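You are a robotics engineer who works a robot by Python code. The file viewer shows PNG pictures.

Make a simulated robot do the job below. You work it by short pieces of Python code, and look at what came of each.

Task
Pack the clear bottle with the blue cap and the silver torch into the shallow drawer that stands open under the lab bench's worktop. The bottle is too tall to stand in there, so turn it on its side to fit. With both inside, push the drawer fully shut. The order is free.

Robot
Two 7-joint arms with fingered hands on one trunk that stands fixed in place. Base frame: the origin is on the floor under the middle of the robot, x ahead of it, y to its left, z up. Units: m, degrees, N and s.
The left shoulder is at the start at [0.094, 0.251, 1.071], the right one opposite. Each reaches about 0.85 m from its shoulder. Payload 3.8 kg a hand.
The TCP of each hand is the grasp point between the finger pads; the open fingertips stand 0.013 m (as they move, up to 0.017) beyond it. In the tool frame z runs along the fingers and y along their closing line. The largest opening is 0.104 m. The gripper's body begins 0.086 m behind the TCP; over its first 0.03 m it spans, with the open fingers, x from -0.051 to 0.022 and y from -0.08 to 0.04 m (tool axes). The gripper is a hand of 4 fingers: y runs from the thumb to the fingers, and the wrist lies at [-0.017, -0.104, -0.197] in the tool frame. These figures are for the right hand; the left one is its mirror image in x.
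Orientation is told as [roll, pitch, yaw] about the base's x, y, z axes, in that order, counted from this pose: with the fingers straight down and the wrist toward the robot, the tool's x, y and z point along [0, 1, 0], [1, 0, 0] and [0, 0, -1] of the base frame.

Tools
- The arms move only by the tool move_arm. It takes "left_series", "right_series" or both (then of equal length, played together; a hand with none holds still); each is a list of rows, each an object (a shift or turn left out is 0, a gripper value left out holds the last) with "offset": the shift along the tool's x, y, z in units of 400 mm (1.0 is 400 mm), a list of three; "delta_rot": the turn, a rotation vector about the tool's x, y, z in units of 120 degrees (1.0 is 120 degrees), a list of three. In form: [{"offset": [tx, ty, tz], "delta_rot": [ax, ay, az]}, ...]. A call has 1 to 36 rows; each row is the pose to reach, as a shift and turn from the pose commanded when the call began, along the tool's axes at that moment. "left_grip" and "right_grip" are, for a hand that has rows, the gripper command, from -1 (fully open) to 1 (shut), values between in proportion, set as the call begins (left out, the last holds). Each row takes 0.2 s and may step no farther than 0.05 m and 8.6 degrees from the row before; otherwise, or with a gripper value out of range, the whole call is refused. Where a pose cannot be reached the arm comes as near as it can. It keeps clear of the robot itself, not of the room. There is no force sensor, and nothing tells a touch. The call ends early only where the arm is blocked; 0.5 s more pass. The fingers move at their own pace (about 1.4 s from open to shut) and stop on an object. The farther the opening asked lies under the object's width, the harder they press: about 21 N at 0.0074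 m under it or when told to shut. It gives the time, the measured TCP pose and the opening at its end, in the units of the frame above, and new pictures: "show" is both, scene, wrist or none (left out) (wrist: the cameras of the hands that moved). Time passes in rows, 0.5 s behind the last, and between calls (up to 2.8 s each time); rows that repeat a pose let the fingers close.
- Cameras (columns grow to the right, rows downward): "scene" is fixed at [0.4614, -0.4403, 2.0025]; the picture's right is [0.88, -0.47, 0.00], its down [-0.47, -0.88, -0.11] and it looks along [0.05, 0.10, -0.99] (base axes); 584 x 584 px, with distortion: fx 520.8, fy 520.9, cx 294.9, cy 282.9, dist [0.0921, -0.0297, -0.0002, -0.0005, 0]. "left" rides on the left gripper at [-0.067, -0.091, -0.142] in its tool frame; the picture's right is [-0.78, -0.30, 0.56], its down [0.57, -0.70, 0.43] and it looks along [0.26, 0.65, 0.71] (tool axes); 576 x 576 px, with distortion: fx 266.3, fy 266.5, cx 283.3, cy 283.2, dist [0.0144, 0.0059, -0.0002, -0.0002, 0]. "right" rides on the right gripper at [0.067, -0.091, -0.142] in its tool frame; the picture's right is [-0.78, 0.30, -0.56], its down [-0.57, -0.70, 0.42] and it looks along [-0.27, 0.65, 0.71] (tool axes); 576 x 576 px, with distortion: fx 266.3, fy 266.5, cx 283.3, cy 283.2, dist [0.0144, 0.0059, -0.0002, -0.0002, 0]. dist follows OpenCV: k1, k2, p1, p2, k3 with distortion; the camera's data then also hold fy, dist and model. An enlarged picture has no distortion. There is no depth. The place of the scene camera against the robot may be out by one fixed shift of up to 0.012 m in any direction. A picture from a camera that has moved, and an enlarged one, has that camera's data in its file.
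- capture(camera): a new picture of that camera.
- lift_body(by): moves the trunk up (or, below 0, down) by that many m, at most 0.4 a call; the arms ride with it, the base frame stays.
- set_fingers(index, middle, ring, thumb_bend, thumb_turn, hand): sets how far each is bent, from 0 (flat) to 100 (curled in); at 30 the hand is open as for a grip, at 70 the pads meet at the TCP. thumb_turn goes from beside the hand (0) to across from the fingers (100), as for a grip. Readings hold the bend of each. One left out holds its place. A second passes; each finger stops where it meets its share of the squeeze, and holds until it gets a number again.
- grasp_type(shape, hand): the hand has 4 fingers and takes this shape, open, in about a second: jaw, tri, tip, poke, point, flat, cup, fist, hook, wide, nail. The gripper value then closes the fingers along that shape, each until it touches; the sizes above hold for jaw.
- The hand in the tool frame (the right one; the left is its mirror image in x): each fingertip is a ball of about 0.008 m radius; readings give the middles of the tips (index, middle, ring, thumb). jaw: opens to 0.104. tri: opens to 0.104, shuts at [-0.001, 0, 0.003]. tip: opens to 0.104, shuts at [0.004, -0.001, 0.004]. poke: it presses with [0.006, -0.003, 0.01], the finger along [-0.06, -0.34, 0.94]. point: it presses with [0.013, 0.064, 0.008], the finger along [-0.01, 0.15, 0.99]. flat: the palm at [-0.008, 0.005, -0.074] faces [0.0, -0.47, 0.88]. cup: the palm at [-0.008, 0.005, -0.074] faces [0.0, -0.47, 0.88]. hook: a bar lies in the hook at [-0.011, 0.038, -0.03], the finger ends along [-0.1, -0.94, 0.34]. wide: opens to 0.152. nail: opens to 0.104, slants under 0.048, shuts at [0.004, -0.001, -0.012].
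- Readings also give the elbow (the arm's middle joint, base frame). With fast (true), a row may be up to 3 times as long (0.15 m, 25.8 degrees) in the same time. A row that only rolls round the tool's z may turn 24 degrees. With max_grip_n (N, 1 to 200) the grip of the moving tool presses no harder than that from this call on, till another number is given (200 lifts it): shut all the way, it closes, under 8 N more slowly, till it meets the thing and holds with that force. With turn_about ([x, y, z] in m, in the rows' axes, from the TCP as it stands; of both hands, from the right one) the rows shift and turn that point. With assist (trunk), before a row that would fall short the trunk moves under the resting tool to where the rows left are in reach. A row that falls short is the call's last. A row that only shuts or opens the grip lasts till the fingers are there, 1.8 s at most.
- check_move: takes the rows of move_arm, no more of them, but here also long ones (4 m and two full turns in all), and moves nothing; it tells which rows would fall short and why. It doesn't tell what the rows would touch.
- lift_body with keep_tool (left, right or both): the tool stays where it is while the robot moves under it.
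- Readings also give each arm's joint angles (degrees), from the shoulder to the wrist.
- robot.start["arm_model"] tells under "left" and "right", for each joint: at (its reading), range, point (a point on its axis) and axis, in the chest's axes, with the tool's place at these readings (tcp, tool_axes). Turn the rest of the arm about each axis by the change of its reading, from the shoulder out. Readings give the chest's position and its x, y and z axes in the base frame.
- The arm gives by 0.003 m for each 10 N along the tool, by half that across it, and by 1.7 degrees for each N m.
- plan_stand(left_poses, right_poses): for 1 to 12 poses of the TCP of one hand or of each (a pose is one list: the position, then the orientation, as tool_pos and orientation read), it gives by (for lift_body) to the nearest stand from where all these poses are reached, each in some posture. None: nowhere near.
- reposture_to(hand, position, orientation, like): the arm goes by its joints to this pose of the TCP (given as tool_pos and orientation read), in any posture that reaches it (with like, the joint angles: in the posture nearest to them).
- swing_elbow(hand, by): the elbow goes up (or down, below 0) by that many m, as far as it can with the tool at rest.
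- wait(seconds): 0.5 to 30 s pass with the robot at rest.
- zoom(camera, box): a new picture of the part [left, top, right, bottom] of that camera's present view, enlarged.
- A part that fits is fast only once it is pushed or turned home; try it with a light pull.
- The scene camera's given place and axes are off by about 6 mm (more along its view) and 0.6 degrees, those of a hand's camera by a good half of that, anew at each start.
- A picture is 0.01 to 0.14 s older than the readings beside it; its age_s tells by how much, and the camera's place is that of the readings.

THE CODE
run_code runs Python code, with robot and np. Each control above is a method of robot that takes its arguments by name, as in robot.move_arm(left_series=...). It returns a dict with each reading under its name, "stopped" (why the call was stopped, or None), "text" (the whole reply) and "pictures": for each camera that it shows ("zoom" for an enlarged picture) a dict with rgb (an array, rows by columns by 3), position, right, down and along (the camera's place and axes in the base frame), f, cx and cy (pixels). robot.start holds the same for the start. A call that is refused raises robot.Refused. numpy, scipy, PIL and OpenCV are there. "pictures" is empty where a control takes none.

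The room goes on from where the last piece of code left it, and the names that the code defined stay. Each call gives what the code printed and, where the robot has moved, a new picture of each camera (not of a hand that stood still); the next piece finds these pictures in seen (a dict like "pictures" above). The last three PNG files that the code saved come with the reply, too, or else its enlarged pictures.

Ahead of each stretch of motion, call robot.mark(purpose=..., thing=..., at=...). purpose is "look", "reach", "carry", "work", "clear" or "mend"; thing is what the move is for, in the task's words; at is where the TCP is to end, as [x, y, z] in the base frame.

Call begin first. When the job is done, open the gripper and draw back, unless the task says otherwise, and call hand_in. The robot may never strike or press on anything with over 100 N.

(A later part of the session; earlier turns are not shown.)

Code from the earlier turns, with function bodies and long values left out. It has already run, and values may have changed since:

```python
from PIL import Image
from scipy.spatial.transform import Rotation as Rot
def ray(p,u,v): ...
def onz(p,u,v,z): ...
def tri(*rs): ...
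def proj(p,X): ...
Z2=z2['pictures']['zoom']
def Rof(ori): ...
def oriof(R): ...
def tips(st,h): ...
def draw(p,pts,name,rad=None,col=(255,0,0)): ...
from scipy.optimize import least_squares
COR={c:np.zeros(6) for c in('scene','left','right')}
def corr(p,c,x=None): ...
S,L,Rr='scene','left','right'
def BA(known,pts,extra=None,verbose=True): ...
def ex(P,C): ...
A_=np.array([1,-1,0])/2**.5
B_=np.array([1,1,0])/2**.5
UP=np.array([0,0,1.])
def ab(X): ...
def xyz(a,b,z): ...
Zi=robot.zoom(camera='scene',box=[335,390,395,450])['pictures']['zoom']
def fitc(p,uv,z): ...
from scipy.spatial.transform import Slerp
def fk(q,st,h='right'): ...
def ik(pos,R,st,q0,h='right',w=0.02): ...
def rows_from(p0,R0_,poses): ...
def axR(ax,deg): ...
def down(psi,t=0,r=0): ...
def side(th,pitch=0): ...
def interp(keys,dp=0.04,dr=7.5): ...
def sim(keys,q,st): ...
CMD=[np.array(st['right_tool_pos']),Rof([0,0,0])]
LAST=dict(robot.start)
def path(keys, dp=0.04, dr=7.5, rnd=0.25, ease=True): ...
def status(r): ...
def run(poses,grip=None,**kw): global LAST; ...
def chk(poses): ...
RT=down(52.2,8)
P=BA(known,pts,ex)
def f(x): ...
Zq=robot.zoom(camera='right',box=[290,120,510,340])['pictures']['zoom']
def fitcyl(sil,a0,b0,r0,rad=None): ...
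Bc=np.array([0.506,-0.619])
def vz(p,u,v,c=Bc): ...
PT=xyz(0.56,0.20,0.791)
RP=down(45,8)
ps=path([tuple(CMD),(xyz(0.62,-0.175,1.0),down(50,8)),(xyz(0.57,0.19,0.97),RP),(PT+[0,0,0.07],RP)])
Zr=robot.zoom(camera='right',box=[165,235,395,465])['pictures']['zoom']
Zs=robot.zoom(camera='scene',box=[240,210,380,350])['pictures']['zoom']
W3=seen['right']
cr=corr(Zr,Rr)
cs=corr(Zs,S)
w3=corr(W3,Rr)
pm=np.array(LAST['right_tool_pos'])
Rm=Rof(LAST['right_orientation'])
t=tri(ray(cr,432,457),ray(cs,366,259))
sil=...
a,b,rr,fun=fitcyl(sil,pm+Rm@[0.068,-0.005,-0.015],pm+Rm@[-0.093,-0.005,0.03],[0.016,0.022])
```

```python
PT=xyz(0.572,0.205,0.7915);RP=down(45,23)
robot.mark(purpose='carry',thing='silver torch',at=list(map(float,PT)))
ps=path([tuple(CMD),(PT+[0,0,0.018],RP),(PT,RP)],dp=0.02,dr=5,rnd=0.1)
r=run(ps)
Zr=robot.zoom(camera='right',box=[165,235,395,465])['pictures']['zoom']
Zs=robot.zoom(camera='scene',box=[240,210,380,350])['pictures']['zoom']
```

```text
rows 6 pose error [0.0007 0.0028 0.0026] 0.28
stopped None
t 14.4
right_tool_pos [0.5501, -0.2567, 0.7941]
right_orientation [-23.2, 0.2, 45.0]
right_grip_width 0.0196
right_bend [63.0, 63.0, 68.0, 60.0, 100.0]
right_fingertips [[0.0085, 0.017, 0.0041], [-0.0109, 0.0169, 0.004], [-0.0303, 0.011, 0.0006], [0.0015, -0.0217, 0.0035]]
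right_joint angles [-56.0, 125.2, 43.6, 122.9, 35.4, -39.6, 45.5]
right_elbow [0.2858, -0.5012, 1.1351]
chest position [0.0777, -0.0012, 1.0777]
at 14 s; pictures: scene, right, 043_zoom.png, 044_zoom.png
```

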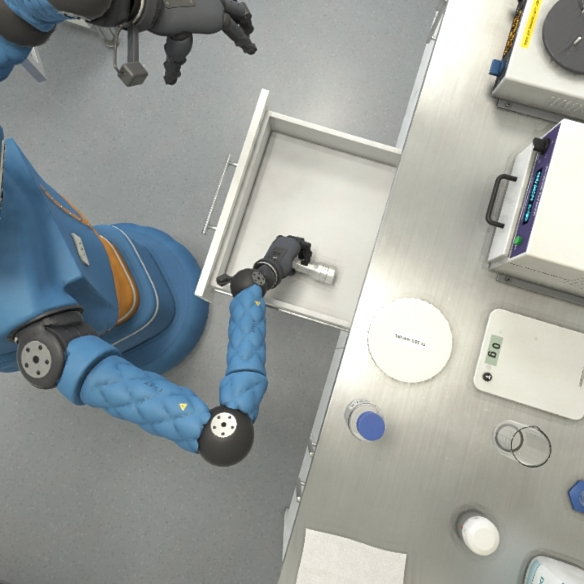

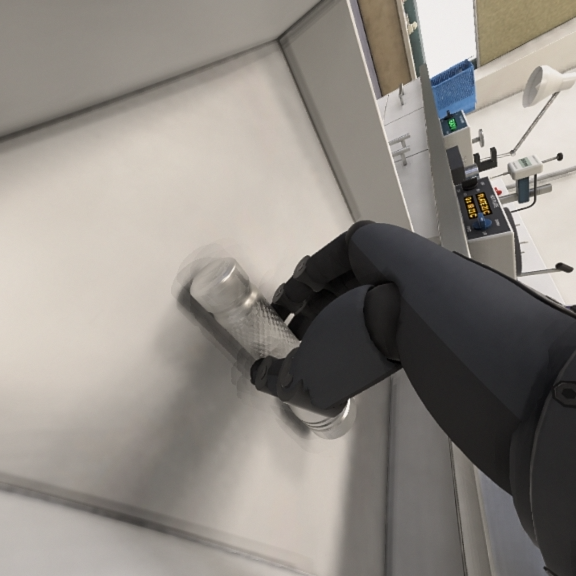

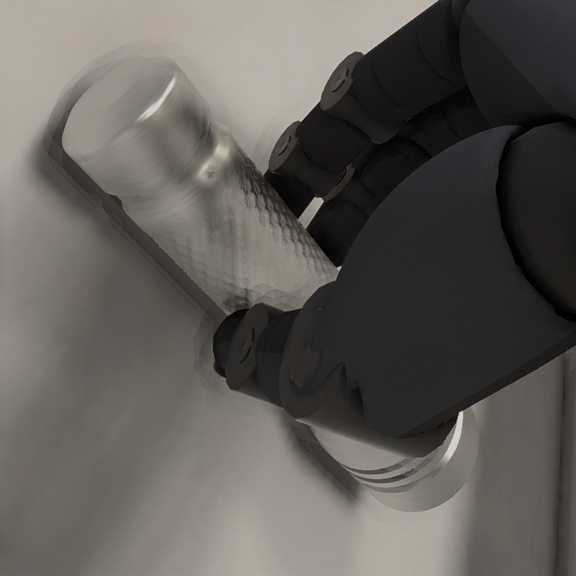

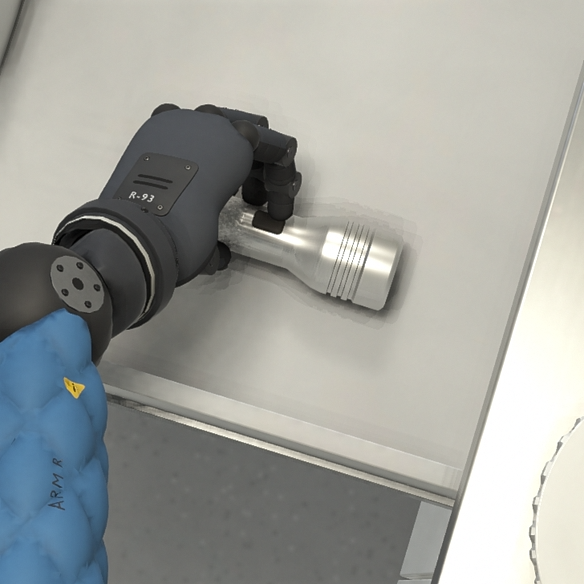

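```python
Bc=np.array([0.506,-0.619])
def bgrasp(th,p=8,z=0.975,deep=0.008):
    R=side(th,p);return np.array([*Bc,z])+deep*R[:,2],R
print(side(0,8))
q=np.array(LAST['right_joint angles'])
for th in(-30,-15,0,10):
    g,Rs=bgrasp(th)
    keys=[(PT+[0,0,0.16]-0.01*A_,down(35,23)),(g-0.085*Rs[:,2]+[0,0,0.04],Rs),(g,Rs),(g+[0,0,0.06],Rs),(xyz(0.57,0.33,0.93),down(45,8)),(xyz(0.57,0.33,0.80),down(45,8))]
    print('th',th);chk(keys)
```

```text
[[ 0.1392  0.      0.9903]
 [ 0.     -1.      0.    ]
 [ 0.9903  0.     -0.1392]]
th -30
right hand would fall short: row 2, 3 (row 2: joint 4 at its end (1 is at the shoulder); short by 0.258 m and 122.0 degrees; another posture of the arm reaches the last pose; with assist the robot looks for a place from which the rows are in reach)
right fingertips at the last pose, as now bent (base frame): [[0.642, -0.15, 0.797], [0.656, -0.163, 0.8], [0.664, -0.181, 0.806], [0.62, -0.183, 0.799]]
th -15
right hand would fall short: row 2 (row 2: joint 4 at its end (1 is at the shoulder); short by 0.227 m and 96.0 degrees; another posture of the arm reaches the last pose; with assist the robot looks for a place from which the rows are in reach)
right fingertips at the last pose, as now bent (base frame): [[0.642, -0.15, 0.797], [0.656, -0.163, 0.8], [0.664, -0.181, 0.806], [0.62, -0.183, 0.799]]
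th 0
every row is in reach
right fingertips at the last pose, as now bent (base frame): [[0.642, -0.15, 0.797], [0.656, -0.163, 0.8], [0.664, -0.181, 0.806], [0.62, -0.183, 0.799]]
th 10
every row is in reach
right fingertips at the last pose, as now bent (base frame): [[0.642, -0.15, 0.797], [0.656, -0.163, 0.8], [0.664, -0.181, 0.806], [0.62, -0.183, 0.799]]
at 14 s; pictures: scene
```

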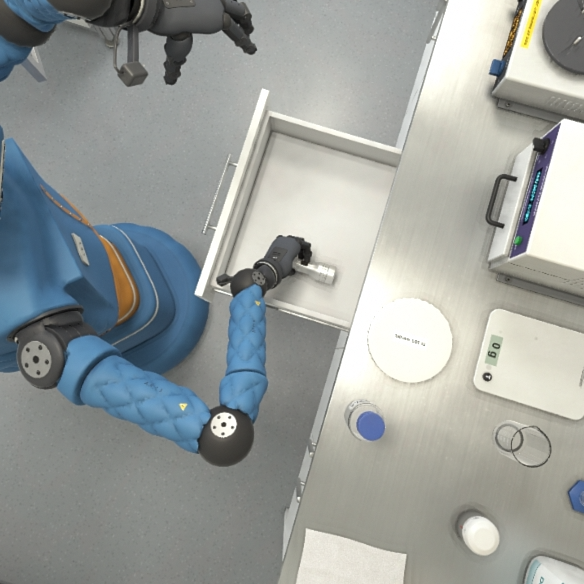

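```python
def handpts(op=1.0):
    w=0.02*(1-op)*2
    H=[]
    for x in(0.012,-0.011,-0.037):
        for y,z in((0.06-w,0.004),(0.064-w*.8,-0.02),(0.058-w*.5,-0.045),(0.03,-0.086)):H.append((x,y,z,0.012))
    for y,z in((-0.06+w,0.002),(-0.057+w*.7,-0.025),(-0.05,-0.06),(-0.06,-0.1)):H.append((0,y,z,0.014 if z>-0.05 else 0.02))
    for x in(0.002,-0.031):
        for y,z in((0.01,-0.1),(-0.03,-0.11),(-0.06,-0.14)):H.append((x,y,z,0.022))
    H+=[(-0.017,-0.104,-0.197,0.05),(0.067,-0.091,-0.142,0.025)]
    return np.array(H)
def dbox(X,lo,hi):
    Y=np.stack([X@A_,X@B_,X[:,2]],1);return np.linalg.norm(np.maximum(0,np.maximum(np.array(lo)-Y,Y-np.array(hi))),axis=1)
def dcyl(X,c,r,z0,z1):
    return np.hypot(np.maximum(0,np.linalg.norm(X[:,:2]-c,axis=1)-r),np.maximum(0,np.maximum(z0-X[:,2],X[:,2]-z1)))
OBS=dict(bench=lambda X:dbox(X,[0.727,-1,0.875],[1.5,2,0.911]),
 wallR=lambda X:dbox(X,[0.404,0.09,0.76],[0.73,0.103,0.848]),wallL=lambda X:dbox(X,[0.404,0.502,0.76],[0.73,0.516,0.848]),
 wallF=lambda X:dbox(X,[0.404,0.09,0.76],[0.419,0.516,0.848]),panel=lambda X:dbox(X,[0.387,0.058,0.73],[0.404,0.55,0.876]),
 wafer=lambda X:dcyl(X,np.array([0.655,-0.52]),0.088,0.9,0.93),
 bottle=lambda X:np.minimum(dcyl(X,Bc,0.0345,0.9,1.01),dcyl(X,Bc,0.024,0.9,1.053)))
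def clear(ps,H,names=None,every=True):
    for p,R in ps:
        X=p+H[:,:3]@R.T
        d={n:float((f(X)-H[:,3]).min()) for n,f in OBS.items() if names is None or n in names}
        n=min(d,key=d.get);print(p,np.round(oriof(R)),n,round(d[n],3),'wrist-sh',round(float(np.linalg.norm(p+R@[-0.017,-0.104,-0.197]-[0.094,-0.251,1.073])),2))
GB,RB=bgrasp(5)
PRE=GB-0.085*RB[:,2]+[0,0,0.012]
sl=Slerp([0,1],Rot.from_matrix([RP,RB]));Rt=lambda f:sl(f).as_matrix()
keys=[tuple(CMD),(PT+[0,0,0.13]-0.015*A_,Rt(0.08)),(np.array([0.43,-0.44,1.01]),Rt(0.6)),(np.array([0.405,-0.6,1.01]),Rt(0.96)),(PRE,RB)]
ps=path(keys,rnd=0.22)
clear(ps,handpts());chk(ps+[(GB,RB)])
```

```text
[ 0.5478 -0.2579  0.8111] [-22.  -1.  44.] wallR 0.028 wrist-sh 0.35
[ 0.5446 -0.2548  0.8503] [-21.  -4.  42.] wallR 0.028 wrist-sh 0.33
[ 0.5405 -0.2534  0.8895] [-19.  -7.  39.] wallR 0.038 wrist-sh 0.32
[ 0.5322 -0.2619  0.9216] [-16. -12.  35.] wallR 0.053 wrist-sh 0.31
[ 0.5221 -0.2784  0.9347] [-12. -17.  30.] wallR 0.055 wrist-sh 0.29
[ 0.5118 -0.2964  0.9435] [ -8. -21.  24.] wallR 0.058 wrist-sh 0.28
[ 0.5015 -0.3145  0.9519] [ -3. -25.  18.] wallR 0.063 wrist-sh 0.27
[ 0.4912 -0.3326  0.9602] [  3. -28.  11.] wallR 0.071 wrist-sh 0.26
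[ 0.4809 -0.3507  0.9686] [  9. -31.   4.] wallR 0.081 wrist-sh 0.26
[ 0.4706 -0.3688  0.977 ] [ 16. -33.  -4.] wallR 0.093 wrist-sh 0.25
[ 0.4602 -0.3869  0.9854] [ 23. -35. -12.] wafer 0.098 wrist-sh 0.25
[ 0.45   -0.405   0.9938] [ 30. -35. -21.] bench 0.101 wrist-sh 0.25
[ 0.4401 -0.4234  1.0016] [ 38. -34. -29.] bottle 0.093 wrist-sh 0.25
[ 0.432  -0.4427  1.0073] [ 45. -33. -37.] bottle 0.075 wrist-sh 0.25
[ 0.4267 -0.4636  1.0096] [ 51. -31. -45.] bottle 0.058 wrist-sh 0.25
[ 0.4229 -0.4853  1.01  ] [ 57. -28. -52.] bottle 0.041 wrist-sh 0.26
[ 0.4195 -0.5072  1.01  ] [ 63. -24. -59.] bottle 0.031 wrist-sh 0.27
[ 0.4161 -0.5291  1.01  ] [ 68. -20. -65.] bottle 0.028 wrist-sh 0.27
[ 0.4127 -0.551   1.01  ] [ 72. -16. -71.] bottle 0.027 wrist-sh 0.28
[ 0.4102 -0.5732  1.0096] [ 76. -11. -76.] bottle 0.034 wrist-sh 0.29
[ 0.4134 -0.5969  1.0067] [ 79.  -6. -80.] bottle 0.04 wrist-sh 0.3
[ 0.4232 -0.6157  1.0013] [ 81.  -2. -84.] bottle 0.043 wrist-sh 0.31
[ 0.43   -0.6256  0.9977] [ 82.   0. -85.] bench 0.038 wrist-sh 0.32
right hand would fall short: row 11, 12, 13, 14 (row 11: joint 4 at its end (1 is at the shoulder); short by 0.011 m and 4.0 degrees; another posture of the arm reaches the last pose; with assist the robot looks for a place from which the rows are in reach)
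right fingertips at the last pose, as now bent (base frame): [[0.52, -0.632, 0.983], [0.517, -0.633, 0.965], [0.51, -0.627, 0.946], [0.514, -0.594, 0.977]]
at 14 s; pictures: scene
```

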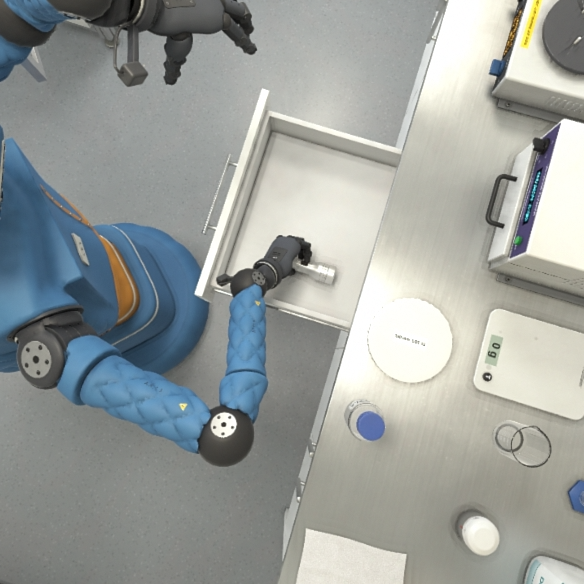

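```python
keys=[tuple(CMD),(PT+[0,0,0.14]-0.005*A_,Rt(0.0)),(np.array([0.455,-0.45,1.0]),Rt(0.35)),(np.array([0.405,-0.6,1.01]),Rt(0.8)),(PRE,RB)]
ps=path(keys,rnd=0.22)
clear(ps,handpts());chk(ps+[(GB,RB),(GB+[0,0,0.06],RB),(xyz(0.57,0.33,0.93),down(45,8)),(xyz(0.57,0.33,0.80),down(45,8))])
```

```text
[ 0.5489 -0.259   0.811 ] [-23.  -0.  45.] wallR 0.028 wrist-sh 0.35
[ 0.5479 -0.2581  0.8501] [-23.  -0.  45.] wallR 0.028 wrist-sh 0.34
[ 0.5463 -0.2585  0.8891] [-23.  -0.  45.] wallR 0.042 wrist-sh 0.34
[ 0.5402 -0.2689  0.9257] [-22.  -3.  43.] wallR 0.065 wrist-sh 0.33
[ 0.5275 -0.2952  0.9445] [-19.  -8.  39.] wallR 0.073 wrist-sh 0.32
[ 0.5149 -0.3222  0.9549] [-15. -13.  34.] wallR 0.078 wrist-sh 0.31
[ 0.5022 -0.3493  0.9644] [-12. -17.  29.] wallR 0.089 wrist-sh 0.3
[ 0.4895 -0.3763  0.974 ] [ -7. -22.  23.] wafer 0.09 wrist-sh 0.3
[ 0.4769 -0.4032  0.9835] [ -2. -26.  17.] wafer 0.087 wrist-sh 0.31
[ 0.465  -0.4292  0.9922] [  4. -29.  10.] wafer 0.09 wrist-sh 0.31
[ 0.4552 -0.4519  0.9983] [ 10. -32.   3.] bottle 0.088 wrist-sh 0.32
[ 0.4483 -0.4704  1.0011] [ 17. -33.  -5.] bottle 0.064 wrist-sh 0.32
[ 0.4427 -0.487   1.0025] [ 24. -35. -13.] bottle 0.042 wrist-sh 0.32
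[ 0.4372 -0.5033  1.0035] [ 31. -35. -22.] bottle 0.024 wrist-sh 0.32
[ 0.4318 -0.5195  1.0046] [ 38. -34. -30.] bottle 0.009 wrist-sh 0.33
[ 0.4264 -0.5358  1.0057] [ 45. -33. -38.] bottle 0.002 wrist-sh 0.33
[ 0.421  -0.552   1.0068] [ 52. -31. -46.] bottle 0.006 wrist-sh 0.33
[ 0.4156 -0.5682  1.0079] [ 58. -28. -53.] bottle 0.015 wrist-sh 0.33
[ 0.4109 -0.5839  1.0087] [ 63. -24. -59.] bottle 0.024 wrist-sh 0.34
[ 0.4091 -0.597   1.0085] [ 68. -20. -65.] bottle 0.033 wrist-sh 0.33
[ 0.412  -0.606   1.0066] [ 72. -16. -71.] bottle 0.037 wrist-sh 0.33
[ 0.4176 -0.6128  1.0038] [ 76. -11. -76.] bottle 0.039 wrist-sh 0.33
[ 0.4236 -0.6191  1.0009] [ 79.  -6. -80.] bottle 0.042 wrist-sh 0.33
[ 0.4279 -0.6235  0.9988] [ 81.  -2. -84.] bench 0.041 wrist-sh 0.32
[ 0.43   -0.6256  0.9977] [ 82.   0. -85.] bench 0.038 wrist-sh 0.32
every row is in reach
right fingertips at the last pose, as now bent (base frame): [[0.642, -0.15, 0.797], [0.656, -0.163, 0.8], [0.664, -0.181, 0.806], [0.62, -0.183, 0.799]]
at 14 s; pictures: scene
```

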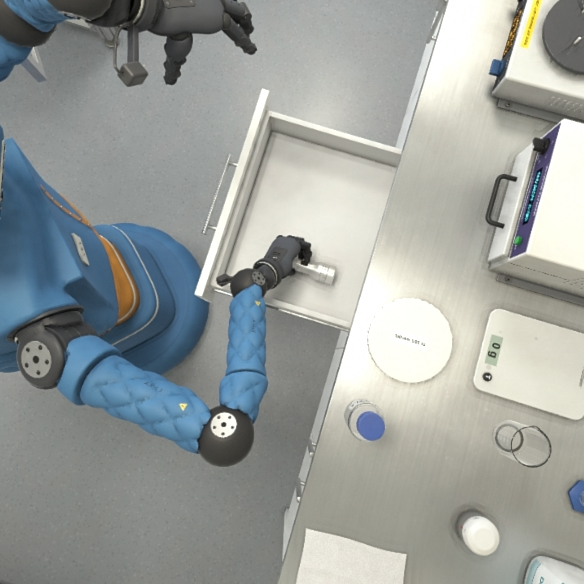

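```python
keys=[tuple(CMD),(PT+[0,0,0.14]-0.005*A_,Rt(0.0)),(np.array([0.415,-0.47,1.0]),Rt(0.33)),(np.array([0.385,-0.6,1.015]),Rt(0.8)),(PRE,RB)]
ps=path(keys,rnd=0.22)
clear(ps,handpts());chk(ps+[(GB,RB),(GB+[0,0,0.06],RB),(xyz(0.57,0.33,0.93),down(45,8)),(xyz(0.57,0.33,0.80),down(45,8))])
```

```text
[ 0.5489 -0.259   0.8111] [-23.  -0.  45.] wallR 0.028 wrist-sh 0.35
[ 0.5479 -0.2581  0.8503] [-23.  -0.  45.] wallR 0.028 wrist-sh 0.34
[ 0.5459 -0.2587  0.8895] [-23.  -0.  45.] wallR 0.042 wrist-sh 0.34
[ 0.5375 -0.2704  0.9252] [-22.  -2.  43.] wallR 0.063 wrist-sh 0.33
[ 0.5195 -0.2992  0.9443] [-19.  -7.  39.] wallR 0.073 wrist-sh 0.31
[ 0.5001 -0.3309  0.9554] [-16. -12.  34.] wallR 0.083 wrist-sh 0.3
[ 0.4806 -0.3627  0.9657] [-12. -17.  29.] bench 0.098 wrist-sh 0.29
[ 0.4612 -0.3945  0.9758] [ -7. -21.  23.] wafer 0.096 wrist-sh 0.29
[ 0.4421 -0.4258  0.9858] [ -2. -25.  17.] wafer 0.1 wrist-sh 0.3
[ 0.4256 -0.4544  0.9945] [  3. -29.  10.] bottle 0.094 wrist-sh 0.31
[ 0.4151 -0.4761  0.9999] [  9. -31.   3.] bottle 0.069 wrist-sh 0.32
[ 0.4101 -0.4918  1.0024] [ 16. -33.  -5.] bottle 0.052 wrist-sh 0.32
[ 0.4068 -0.5055  1.0041] [ 23. -35. -13.] bottle 0.039 wrist-sh 0.32
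[ 0.4037 -0.5191  1.0057] [ 31. -35. -21.] bottle 0.03 wrist-sh 0.33
[ 0.4005 -0.5327  1.0072] [ 38. -34. -30.] bottle 0.025 wrist-sh 0.33
[ 0.3974 -0.5462  1.0088] [ 45. -33. -38.] bottle 0.026 wrist-sh 0.33
[ 0.3943 -0.5598  1.0104] [ 52. -31. -45.] bottle 0.032 wrist-sh 0.33
[ 0.3912 -0.5733  1.0119] [ 58. -28. -53.] bottle 0.039 wrist-sh 0.33
[ 0.3889 -0.5864  1.0131] [ 63. -24. -59.] bottle 0.046 wrist-sh 0.33
[ 0.3902 -0.5977  1.0129] [ 68. -20. -65.] bottle 0.052 wrist-sh 0.33
[ 0.3971 -0.6061  1.0103] [ 72. -16. -71.] bottle 0.051 wrist-sh 0.33
[ 0.4075 -0.6127  1.0064] [ 76. -11. -76.] bottle 0.047 wrist-sh 0.32
[ 0.4185 -0.619   1.0022] [ 79.  -6. -80.] bottle 0.046 wrist-sh 0.32
[ 0.4262 -0.6234  0.9992] [ 81.  -2. -84.] bench 0.041 wrist-sh 0.32
[ 0.43   -0.6256  0.9977] [ 82.   0. -85.] bench 0.038 wrist-sh 0.32
every row is in reach
right fingertips at the last pose, as now bent (base frame): [[0.642, -0.15, 0.797], [0.656, -0.163, 0.8], [0.664, -0.181, 0.806], [0.62, -0.183, 0.799]]
at 14 s; pictures: scene
```

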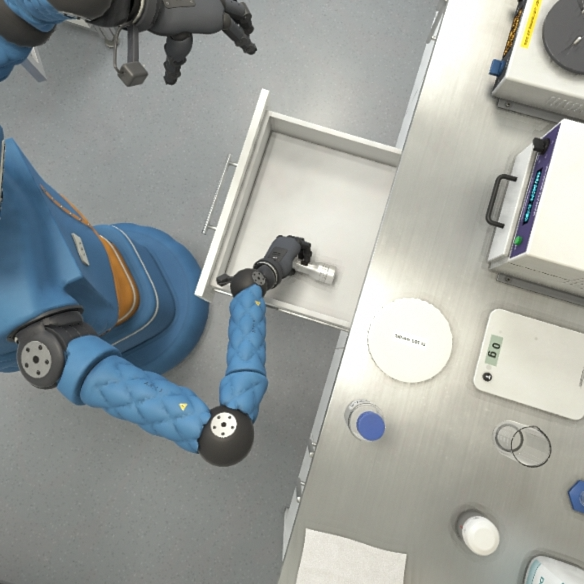

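```python
robot.mark(purpose='clear',thing='silver torch',at=list(map(float,CMD[0])))
r=run([tuple(CMD)],grip=-0.2)
robot.mark(purpose='reach',thing='clear bottle with the blue cap',at=list(map(float,GB)))
r=run(ps,grip=-1)
```

```text
rows 1 pose error [0.0006 0.0026 0.0031] 0.28
stopped None
t 16.0
right_tool_pos [0.55, -0.2569, 0.7946]
right_orientation [-23.2, 0.2, 45.0]
right_grip_width 0.0641
right_bend [46.0, 46.0, 47.0, 45.0, 100.0]
right_fingertips [[0.0102, 0.0377, 0.0037], [-0.0111, 0.0385, 0.0033], [-0.0328, 0.0389, -0.0005], [0.0004, -0.0417, 0.0024]]
right_joint angles [-55.9, 125.1, 43.6, 123.0, 35.5, -39.7, 45.4]
right_elbow [0.287, -0.5025, 1.1353]
chest position [0.0777, -0.0013, 1.0776]
rows 25 pose error [-0.0014  0.0007  0.0023] 0.2
stopped None
t 21.5
right_tool_pos [0.4286, -0.6249, 1.0]
right_orientation [82.0, 0.0, -84.8]
right_grip_width 0.1011
right_bend [32.0, 30.0, 30.0, 30.0, 98.0]
right_fingertips [[0.0119, 0.0576, 0.0032], [-0.0107, 0.0588, 0.0036], [-0.0356, 0.0604, 0.0001], [-0.0002, -0.0598, 0.0002]]
right_joint angles [10.1, 21.5, 62.6, 129.8, 36.7, -64.3, 76.1]
right_elbow [0.1004, -0.3919, 0.7792]
chest position [0.0794, -0.0012, 1.0734]
at 21 s; pictures: scene, right
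```

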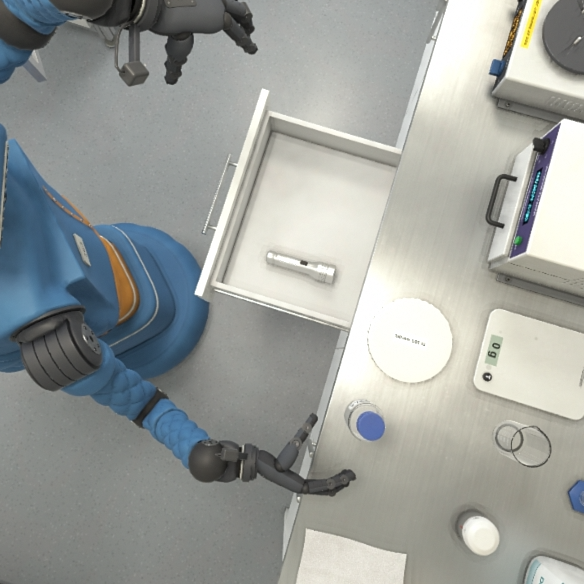

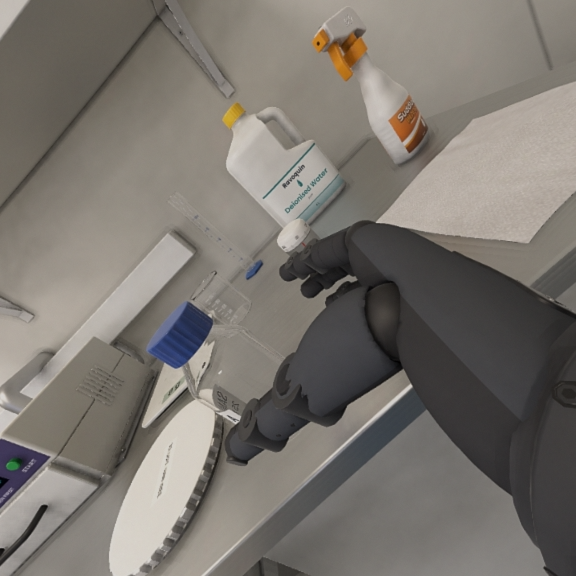

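```python
Zt=robot.zoom(camera='right',box=[135,280,305,450])['pictures']['zoom']
Zu=robot.zoom(camera='scene',box=[250,220,350,320])['pictures']['zoom']
ct=corr(Zt,Rr)
def ring(c,r,z,n=36): return [np.array([c[0]+r*np.cos(t),c[1]+r*np.sin(t),z]) for t in np.linspace(0,2*np.pi,n,endpoint=False)]
draw(ct,ring(Bc,0.0235,1.0525)+ring(Bc,0.0235,1.026)+ring(Bc,0.0345,1.0)+ring(Bc,0.0345,0.912),'a.png')
Image.fromarray(Zu['rgb']).save('b.png')
cu=corr(Zu,S)
```

```text
at 21 s; pictures: a.png, b.png
```

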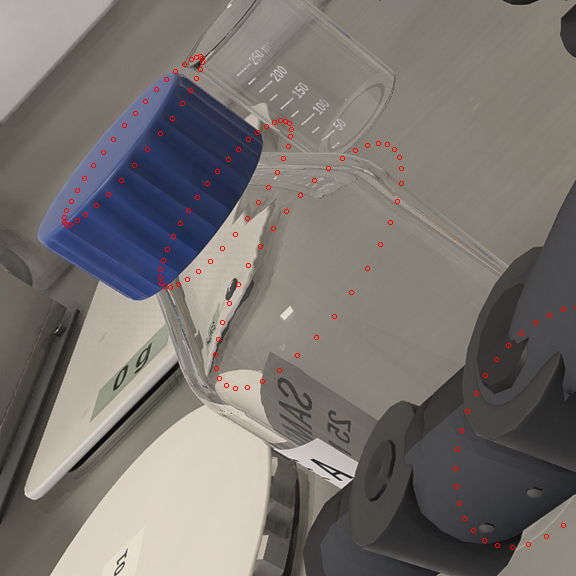

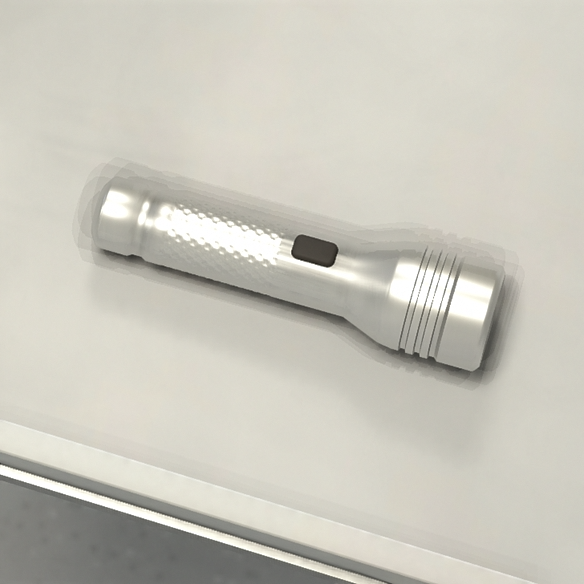

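```python
def axd(p,u,v,c):
    o,d=ray(p,u,v);n=np.cross(UP,d);n/=np.linalg.norm(n);return abs((np.array([*c,0])-o)@n)
silb=[(Zt,178,72,0),(Zt,262,140,0),(Zt,38,235,0),(Zt,135,298,0),(Zt,400,183,1),(Zt,500,260,1),(Zt,222,425,1),(Zt,300,469,1)]
silq=[(Zq,446,85,0),(Zq,531,248,0),(Zq,339,150,0),(Zq,418,298,0),(Zq,20,310,1),(Zq,120,240,1)]
for nm,x in(('now',COR[Rr]),('first',np.array([0.0009,-0.0013,0.0059,*np.radians([0.1211,-0.2134,-0.2241])])),('raw',np.zeros(6))):
    f=lambda c,sl:np.array([axd(corr(p,Rr,x),u,v,c)-(0.0235,0.0343)[k] for p,u,v,k in sl])*1000
    s=least_squares(f,Bc,args=(silb+silq,));s2=least_squares(f,Bc,args=(silb,))
    print(nm,s.x,np.round(s.fun,1),s2.x, 'cap top',onz(corr(Zt,Rr,x),106,152,1.0525))
print(ab(onz(cu,97,218,0.787)),ab(onz(cu,493,322,0.793)))
```

```text
now [ 0.5152 -0.6154] [ 0.8 -0.3 -0.6 -0.   1.3  1.3  2.9  2.7 -0.4  0.9 -0.5  1.2 -0.4  1.2] [ 0.5064 -0.6125] cap top [ 0.5264 -0.6186  1.0525]
first [ 0.5128 -0.617 ] [ 0.2 -0.9 -1.4 -0.9  0.5  0.5  1.5  1.2 -0.7 -0.4 -0.7 -0.2 -0.4  0.9] [ 0.5107 -0.6163] cap top [ 0.5175 -0.6183  1.0525]
raw [ 0.5184 -0.6155] [ 1.1 -0.1 -0.3  0.3  1.5  1.4  3.5  3.3 -0.6  1.8 -0.6  2.   0.2  1.6] [ 0.5072 -0.6117] cap top [ 0.5227 -0.6166  1.0525]
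[0.5008 0.1954 0.787 ] [0.6657 0.2    0.793 ]
at 21 s; pictures: none, as the robot has not moved
```

```python
COR[Rr]=np.array([0.0009,-0.0013,0.0059,*np.radians([0.1211,-0.2134,-0.2241])])
COR[S]=np.array([-0.0119,0.0009,0.0009,*np.radians([0.76,0.1416,-0.0899])])
Bc=np.array([0.5095,-0.6168])
GB,RB=bgrasp(5,z=0.974,deep=0.009);GB=GB+[0.001,-0.0005,0]
ps=path([tuple(CMD),(GB,RB)],dp=0.03)
clear(ps,handpts(),['bench','wafer'])
robot.mark(purpose='reach',thing='clear bottle with the blue cap',at=list(map(float,GB)))
r=run(ps)
r=run([tuple(CMD)],grip=1)
Zv=robot.zoom(camera='scene',box=[310,370,410,470])['pictures']['zoom']
```

```text
[ 0.4426 -0.6244  0.9942] [ 82.   0. -85.] bench 0.034 wrist-sh 0.33
[ 0.4678 -0.6218  0.9872] [ 82.   0. -85.] bench 0.027 wrist-sh 0.34
[ 0.493  -0.6192  0.9801] [ 82.   0. -85.] bench 0.02 wrist-sh 0.35
[ 0.5106 -0.6174  0.9752] [ 82.   0. -85.] bench 0.015 wrist-sh 0.36
[ 0.5194 -0.6165  0.9727] [ 82.   0. -85.] bench 0.013 wrist-sh 0.37
rows 5 pose error [-0.002   0.0015  0.0026] 0.2
stopped None
t 22.9
right_tool_pos [0.5174, -0.615, 0.9753]
right_orientation [82.0, 0.0, -84.8]
right_grip_width 0.1011
right_bend [32.0, 30.0, 30.0, 30.0, 98.0]
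right_fingertips [[0.0119, 0.0576, 0.0032], [-0.0107, 0.0588, 0.0036], [-0.0356, 0.0604, 0.0001], [-0.0002, -0.0598, 0.0002]]
right_joint angles [19.3, 19.3, 47.9, 120.4, 22.8, -56.7, 77.1]
right_elbow [0.1551, -0.3795, 0.7801]
chest position [0.0783, -0.0003, 1.0748]
rows 1 pose error [-0.0021  0.0015  0.0026] 0.2
stopped None
t 25.4
right_tool_pos [0.5173, -0.615, 0.9753]
right_orientation [82.0, 0.0, -84.8]
right_grip_width 0.0581
right_bend [49.0, 48.0, 46.0, 47.0, 100.0]
right_fingertips [[0.01, 0.0351, 0.004], [-0.0115, 0.0375, 0.0044], [-0.0331, 0.0403, 0.0001], [0.0007, -0.0384, 0.0031]]
right_joint angles [19.3, 19.3, 48.0, 120.5, 22.8, -56.8, 77.1]
right_elbow [0.1551, -0.3795, 0.7801]
chest position [0.0784, -0.0002, 1.0747]
at 25 s; pictures: scene, right, 064_zoom.png
```

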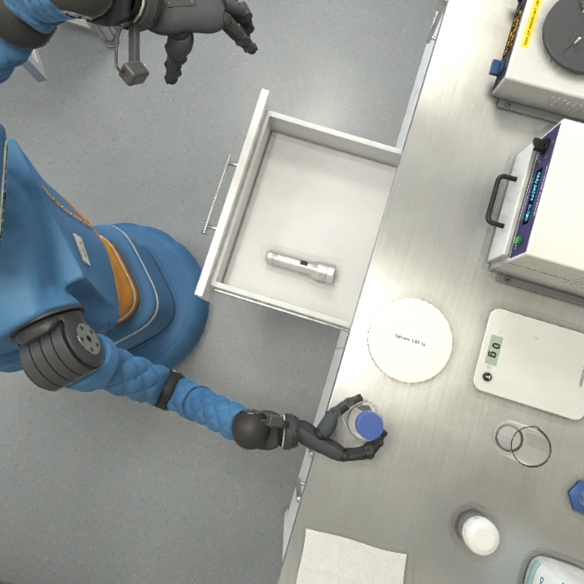

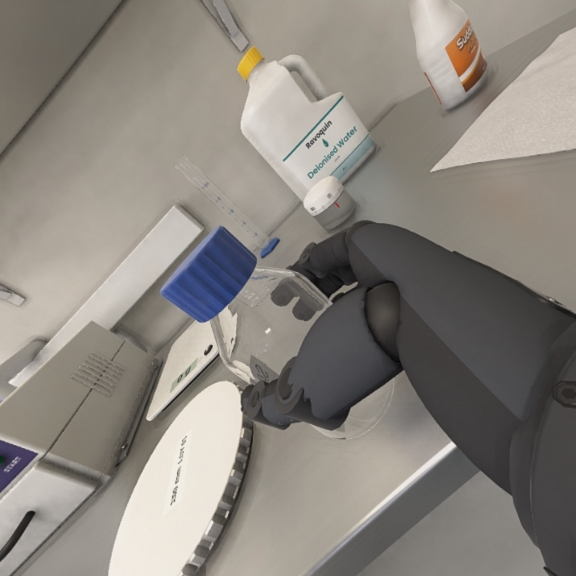

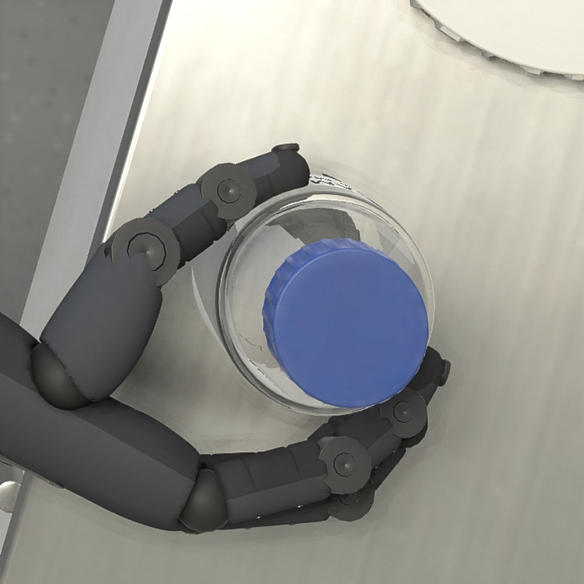

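```python
pm=np.array(LAST['right_tool_pos']);Rm=Rof(LAST['right_orientation'])
cv=corr(Zv,S)
print('cap now',onz(cv,350,328,1.0525),'was',onz(corr(Zi,S),354,356,1.0525))
BAX=Rm.T@UP;B0=Rm.T@(np.array([0.5095-0.002,-0.6168+0.001,0.974])-pm);print(BAX,B0)
def botpts(): return np.array([[*(B0+s*BAX),rr] for s,rr in((-0.04,0.043),(0,0.0345),(0.025,0.0345),(0.065,0.028))])
def armclear(ps,q,st,names=('bench','wallR','wallL','wallF','panel')):
    for p,R in ps:
        q,e,er=ik(p,R,st,q);J=fk(q,st)[2]
        X=np.array([J[1]+(J[3]-J[1])*f for f in np.linspace(0.3,1,8)]+[J[3]+(J[5]-J[3])*f for f in np.linspace(0,1,10)])
        d={n:float(OBS[n](X).min())-0.05 for n in names};n=min(d,key=d.get)
        print(np.round(p,3),np.round(q),round(e,1),'elbow',np.round(J[3],2),n,round(d[n],3))
    return q
PB=xyz(0.57,0.335,0.796);RL=down(45,8)
sl2=Slerp([0,1],Rot.from_matrix([RB,RL]));Ru=lambda f:sl2(f).as_matrix()
LIFT=(GB+[-0.005,0.003,0.04],RB)
keys=[LIFT,(np.array([0.51,-0.54,1.05]),Ru(0.25)),(np.array([0.56,-0.32,1.02]),Ru(0.8)),(PB+[0,0,0.15],RL),(PB+[0,0,0.06],RL)]
ps=path(keys,rnd=0.22)
clear(ps,np.vstack([handpts(0.5),botpts()]),['bench','wafer','wallR','wallF','panel','wallL'])
q=armclear([LIFT]+ps+[(PB,RL)],np.array(LAST['right_joint angles']),LAST)
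chk([LIFT]+ps+[(PB,RL)])
```

```text
cap now [ 0.5068 -0.6165  1.0525] was [ 0.5085 -0.6187  1.0525]
[ 0.9903  0.     -0.1392] [-0.0027 -0.0001 -0.0096]
[ 0.5139 -0.6061  1.0165] [ 81.  -2. -83.] bench 0.021 wrist-sh 0.35
[ 0.5131 -0.5914  1.024 ] [ 78.  -7. -77.] bench 0.03 wrist-sh 0.35
[ 0.5122 -0.5766  1.0315] [ 75. -12. -72.] bench 0.038 wrist-sh 0.35
[ 0.5114 -0.5617  1.0388] [ 71. -16. -66.] bench 0.047 wrist-sh 0.35
[ 0.5114 -0.5461  1.0447] [ 67. -19. -60.] bench 0.055 wrist-sh 0.35
[ 0.5133 -0.5286  1.047 ] [ 63. -23. -54.] bench 0.06 wrist-sh 0.35
[ 0.5171 -0.5093  1.0456] [ 57. -25. -47.] bench 0.061 wrist-sh 0.35
[ 0.5215 -0.4892  1.0431] [ 52. -27. -39.] wafer 0.058 wrist-sh 0.35
[ 0.5261 -0.4692  1.0403] [ 46. -29. -31.] wafer 0.055 wrist-sh 0.35
[ 0.5307 -0.4491  1.0376] [ 40. -29. -24.] wafer 0.054 wrist-sh 0.35
[ 0.5352 -0.429   1.0349] [ 34. -29. -16.] wafer 0.054 wrist-sh 0.36
[ 0.5398 -0.4089  1.0321] [ 27. -29.  -8.] wafer 0.056 wrist-sh 0.36
[ 0.5444 -0.3888  1.0294] [ 22. -27.  -0.] wafer 0.059 wrist-sh 0.36
[ 0.549  -0.3686  1.0266] [ 16. -25.   7.] wafer 0.064 wrist-sh 0.37
[ 0.5538 -0.3482  1.0236] [ 11. -22.  14.] wafer 0.071 wrist-sh 0.37
[ 0.5606 -0.3254  1.0186] [  6. -19.  21.] wafer 0.08 wrist-sh 0.38
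[ 0.5732 -0.2957  1.0076] [  2. -15.  27.] bench 0.079 wrist-sh 0.39
[ 0.5894 -0.2636  0.9928] [ -1. -12.  32.] bench 0.077 wrist-sh 0.41
[ 0.6058 -0.2318  0.9774] [-3. -8. 36.] bench 0.075 wrist-sh 0.42
[ 0.622  -0.2007  0.9605] [-6. -4. 41.] bench 0.076 wrist-sh 0.44
[ 0.6349 -0.1758  0.9342] [-7. -1. 44.] bench 0.074 wrist-sh 0.46
[ 0.6394 -0.1673  0.8968] [-8. -0. 45.] bench 0.072 wrist-sh 0.46
[ 0.6399 -0.1663  0.8696] [-8. -0. 45.] wallF 0.065 wrist-sh 0.47
[ 0.6399 -0.1662  0.856 ] [-8.  0. 45.] wallF 0.061 wrist-sh 0.47
[ 0.514 -0.614  1.013] [ 23.  23.  48. 122.  22. -63.  79.] 0.0 elbow [ 0.17 -0.4   0.79] bench 0.127
[ 0.514 -0.606  1.016] [ 21.  25.  48. 122.  25. -62.  77.] 0.0 elbow [ 0.16 -0.4   0.8 ] bench 0.13
[ 0.513 -0.591  1.024] [ 19.  28.  48. 123.  31. -62.  73.] 0.0 elbow [ 0.15 -0.42  0.8 ] bench 0.138
[ 0.512 -0.577  1.031] [ 16.  31.  48. 123.  37. -62.  68.] 0.0 elbow [ 0.14 -0.43  0.81] bench 0.145
[ 0.511 -0.562  1.039] [ 14.  35.  49. 123.  43. -62.  63.] 0.0 elbow [ 0.13 -0.45  0.82] bench 0.151
[ 0.511 -0.546  1.045] [ 13.  38.  49. 123.  49. -62.  58.] 0.0 elbow [ 0.12 -0.46  0.83] bench 0.158
[ 0.513 -0.529  1.047] [ 12.  41.  48. 123.  54. -62.  53.] 0.0 elbow [ 0.12 -0.48  0.84] bench 0.162
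[ 0.517 -0.509  1.046] [ 11.  43.  46. 123.  58. -62.  48.] 0.0 elbow [ 0.12 -0.49  0.85] bench 0.164
[ 0.522 -0.489  1.043] [ 11.  46.  44. 123.  61. -62.  44.] 0.0 elbow [ 0.12 -0.5   0.86] bench 0.166
[ 0.526 -0.469  1.04 ] [ 12.  49.  41. 122.  64. -62.  39.] 0.0 elbow [ 0.12 -0.51  0.88] bench 0.168
[ 0.531 -0.449  1.038] [ 13.  53.  38. 122.  67. -62.  36.] 0.0 elbow [ 0.12 -0.52  0.89] bench 0.169
[ 0.535 -0.429  1.035] [ 15.  57.  34. 121.  70. -62.  32.] 0.0 elbow [ 0.13 -0.53  0.91] bench 0.172
[ 0.54  -0.409  1.032] [ 17.  61.  28. 120.  73. -62.  29.] 0.0 elbow [ 0.14 -0.54  0.93] bench 0.174
[ 0.544 -0.389  1.029] [ 22.  65.  20. 119.  75. -62.  26.] 0.0 elbow [ 0.15 -0.55  0.96] bench 0.177
[ 0.549 -0.369  1.027] [ 32.  68.  10. 118.  78. -63.  23.] 0.0 elbow [ 0.16 -0.55  0.97] bench 0.177
[ 0.554 -0.348  1.024] [ 44.  66.  -1. 117.  77. -68.  19.] 0.0 elbow [ 0.19 -0.54  0.98] bench 0.168
[ 0.561 -0.325  1.019] [ 54.  62. -10. 115.  76. -75.  15.] 0.0 elbow [ 0.22 -0.53  0.98] bench 0.155
[ 0.573 -0.296  1.008] [ 62.  56. -18. 113.  73. -80.  11.] 0.0 elbow [ 0.26 -0.51  0.97] bench 0.144
[ 0.589 -0.264  0.993] [ 68.  49. -25. 110.  69. -84.   8.] 0.0 elbow [ 0.29 -0.49  0.97] bench 0.138
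[ 0.606 -0.232  0.977] [ 72.  43. -31. 106.  66. -86.   5.] 0.0 elbow [ 0.32 -0.46  0.97] bench 0.137
[ 0.622 -0.201  0.96 ] [ 75.  38. -37. 100.  63. -87.   2.] 0.0 elbow [ 0.34 -0.43  0.97] bench 0.14
[ 0.635 -0.176  0.934] [ 76.  33. -41.  96.  61. -86.  -2.] 0.0 elbow [ 0.36 -0.41  0.97] wallR 0.122
[ 0.639 -0.167  0.897] [ 73.  32. -43.  95.  58. -83.  -3.] 0.0 elbow [ 0.35 -0.4   0.96] wallR 0.103
[ 0.64  -0.166  0.87 ] [ 70.  32. -44.  95.  57. -80.  -4.] 0.0 elbow [ 0.35 -0.4   0.94] wallR 0.091
[ 0.64  -0.166  0.856] [ 69.  32. -44.  94.  56. -78.  -4.] 0.0 elbow [ 0.34 -0.4   0.94] wallR 0.084
[ 0.64  -0.166  0.796] [ 63.  33. -46.  93.  53. -72.  -6.] 0.0 elbow [ 0.33 -0.4   0.91] wallR 0.051
every row is in reach
right fingertips at the last pose, as now bent (base frame): [[0.657, -0.132, 0.793], [0.673, -0.146, 0.796], [0.69, -0.159, 0.803], [0.612, -0.191, 0.795]]
at 25 s; pictures: scene
```

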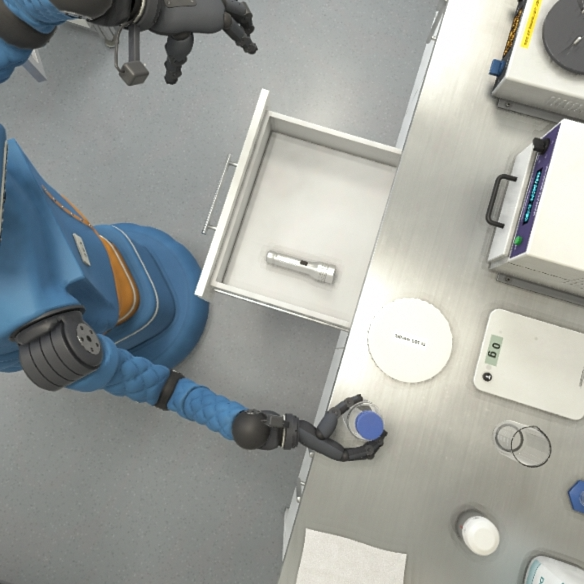

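```python
robot.mark(purpose='carry',thing='clear bottle with the blue cap',at=list(map(float,PB)))
r=run(path([tuple(CMD),LIFT],dp=0.022))
```

```text
rows 2 pose error [-0.0031  0.0014  0.0024] 0.22
stopped None
t 26.4
right_tool_pos [0.5113, -0.6121, 1.0151]
right_orientation [82.0, 0.1, -84.8]
right_grip_width 0.0572
right_bend [49.0, 48.0, 46.0, 47.0, 100.0]
right_fingertips [[0.01, 0.0351, 0.004], [-0.011, 0.0362, 0.0031], [-0.0338, 0.0394, 0.0001], [0.0007, -0.0384, 0.0031]]
right_joint angles [22.6, 23.1, 48.3, 123.3, 22.7, -64.3, 79.3]
right_elbow [0.1696, -0.3961, 0.7931]
chest position [0.0787, -0.0006, 1.0747]
at 26 s; pictures: scene, right
```

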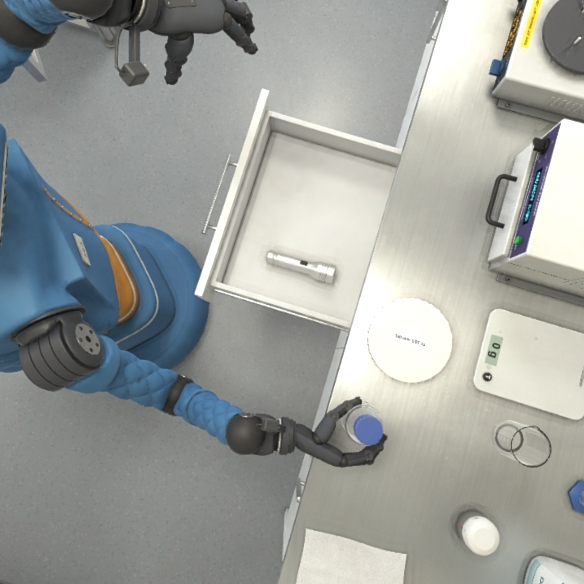

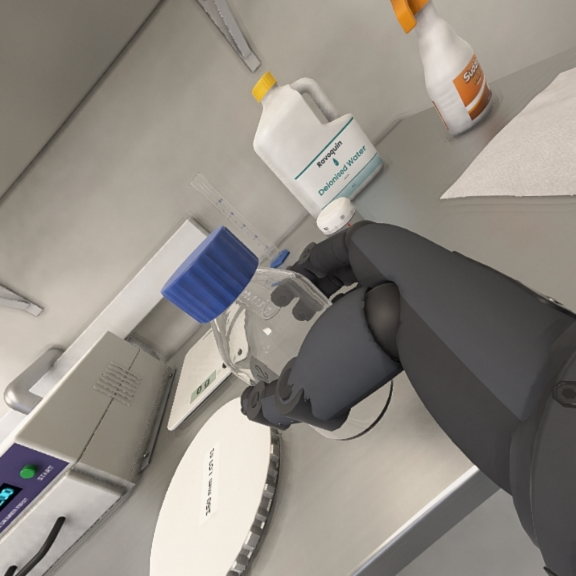

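```python
W5=seen['right']
r=run(ps)
Zw=robot.zoom(camera='right',box=[150,205,410,465])['pictures']['zoom']
Zx=robot.zoom(camera='scene',box=[250,150,390,290])['pictures']['zoom']
```

```text
rows 24 pose error [-0.0017  0.0035  0.0032] 0.37
stopped None
t 32.2
right_tool_pos [0.6382, -0.1627, 0.8592]
right_orientation [-7.7, -0.1, 44.8]
right_grip_width 0.0561
right_bend [49.0, 49.0, 46.0, 48.0, 100.0]
right_fingertips [[0.01, 0.0351, 0.004], [-0.011, 0.0362, 0.0031], [-0.033, 0.0383, -0.0003], [0.0007, -0.0384, 0.0031]]
right_joint angles [71.1, 34.1, -47.6, 95.9, 57.7, -77.4, -1.3]
right_elbow [0.3437, -0.4151, 0.948]
chest position [0.0795, -0.0014, 1.0732]
at 32 s; pictures: scene, right, 071_zoom.png, 072_zoom.png
```

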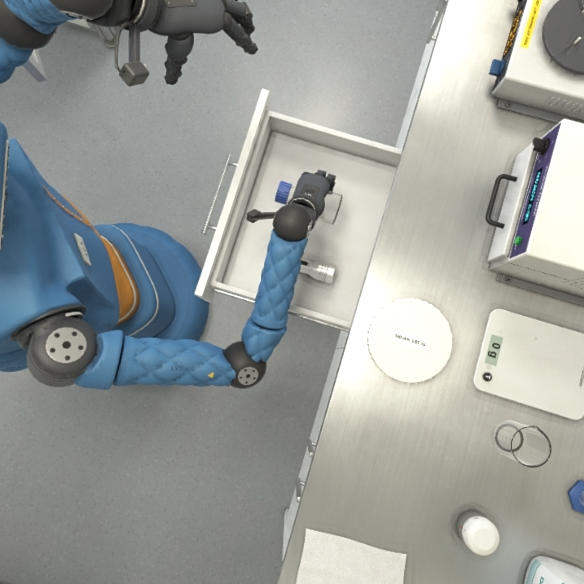

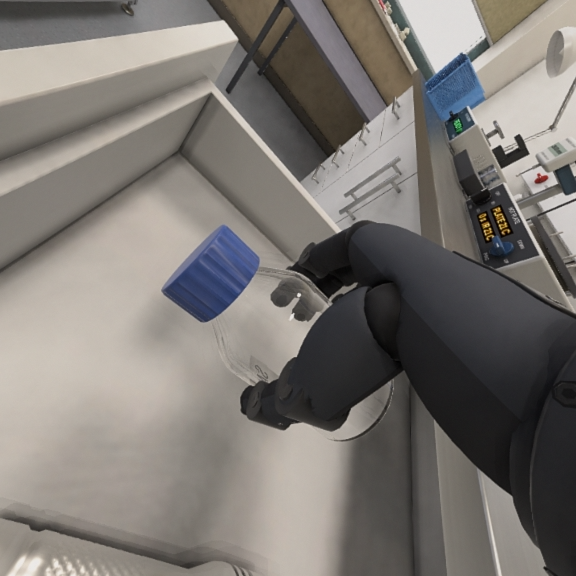

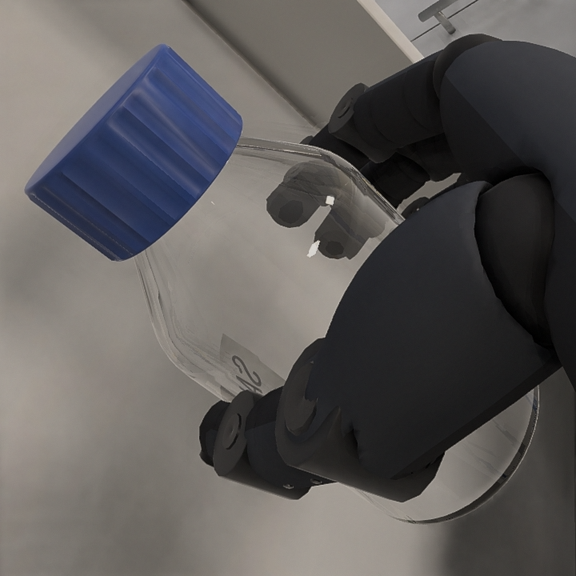

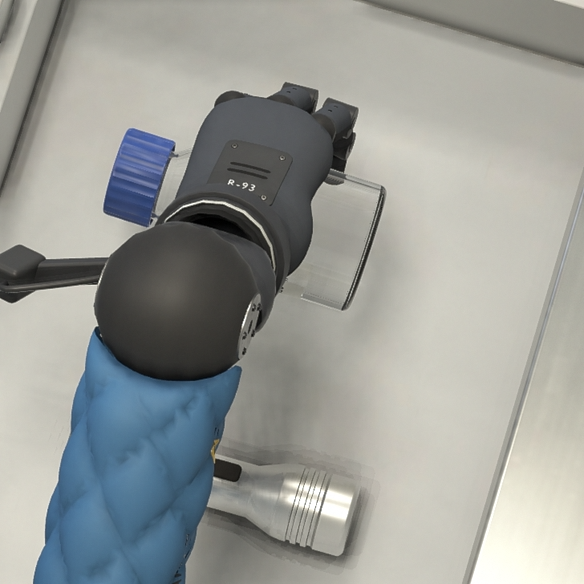

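```python
PB=xyz(0.57,0.335,0.7925)
robot.mark(purpose='carry',thing='clear bottle with the blue cap',at=list(map(float,PB)))
r=run(path([tuple(CMD),(PB,RL)],dp=0.02))
Zy=robot.zoom(camera='right',box=[150,205,410,465])['pictures']['zoom']
Zz=robot.zoom(camera='scene',box=[250,150,390,290])['pictures']['zoom']
```

```text
rows 5 pose error [0.0003 0.0035 0.0033] 0.37
stopped None
t 33.6
right_tool_pos [0.6402, -0.1627, 0.7958]
right_orientation [-7.7, -0.1, 44.8]
right_grip_width 0.0565
right_bend [49.0, 48.0, 46.0, 48.0, 100.0]
right_fingertips [[0.01, 0.0351, 0.004], [-0.011, 0.0362, 0.0031], [-0.033, 0.0383, -0.0003], [0.0007, -0.0384, 0.0031]]
right_joint angles [64.8, 33.9, -49.3, 93.8, 53.7, -70.2, -3.1]
right_elbow [0.3302, -0.4115, 0.9177]
chest position [0.0795, -0.0014, 1.0732]
at 34 s; pictures: scene, right, 075_zoom.png, 076_zoom.png
```

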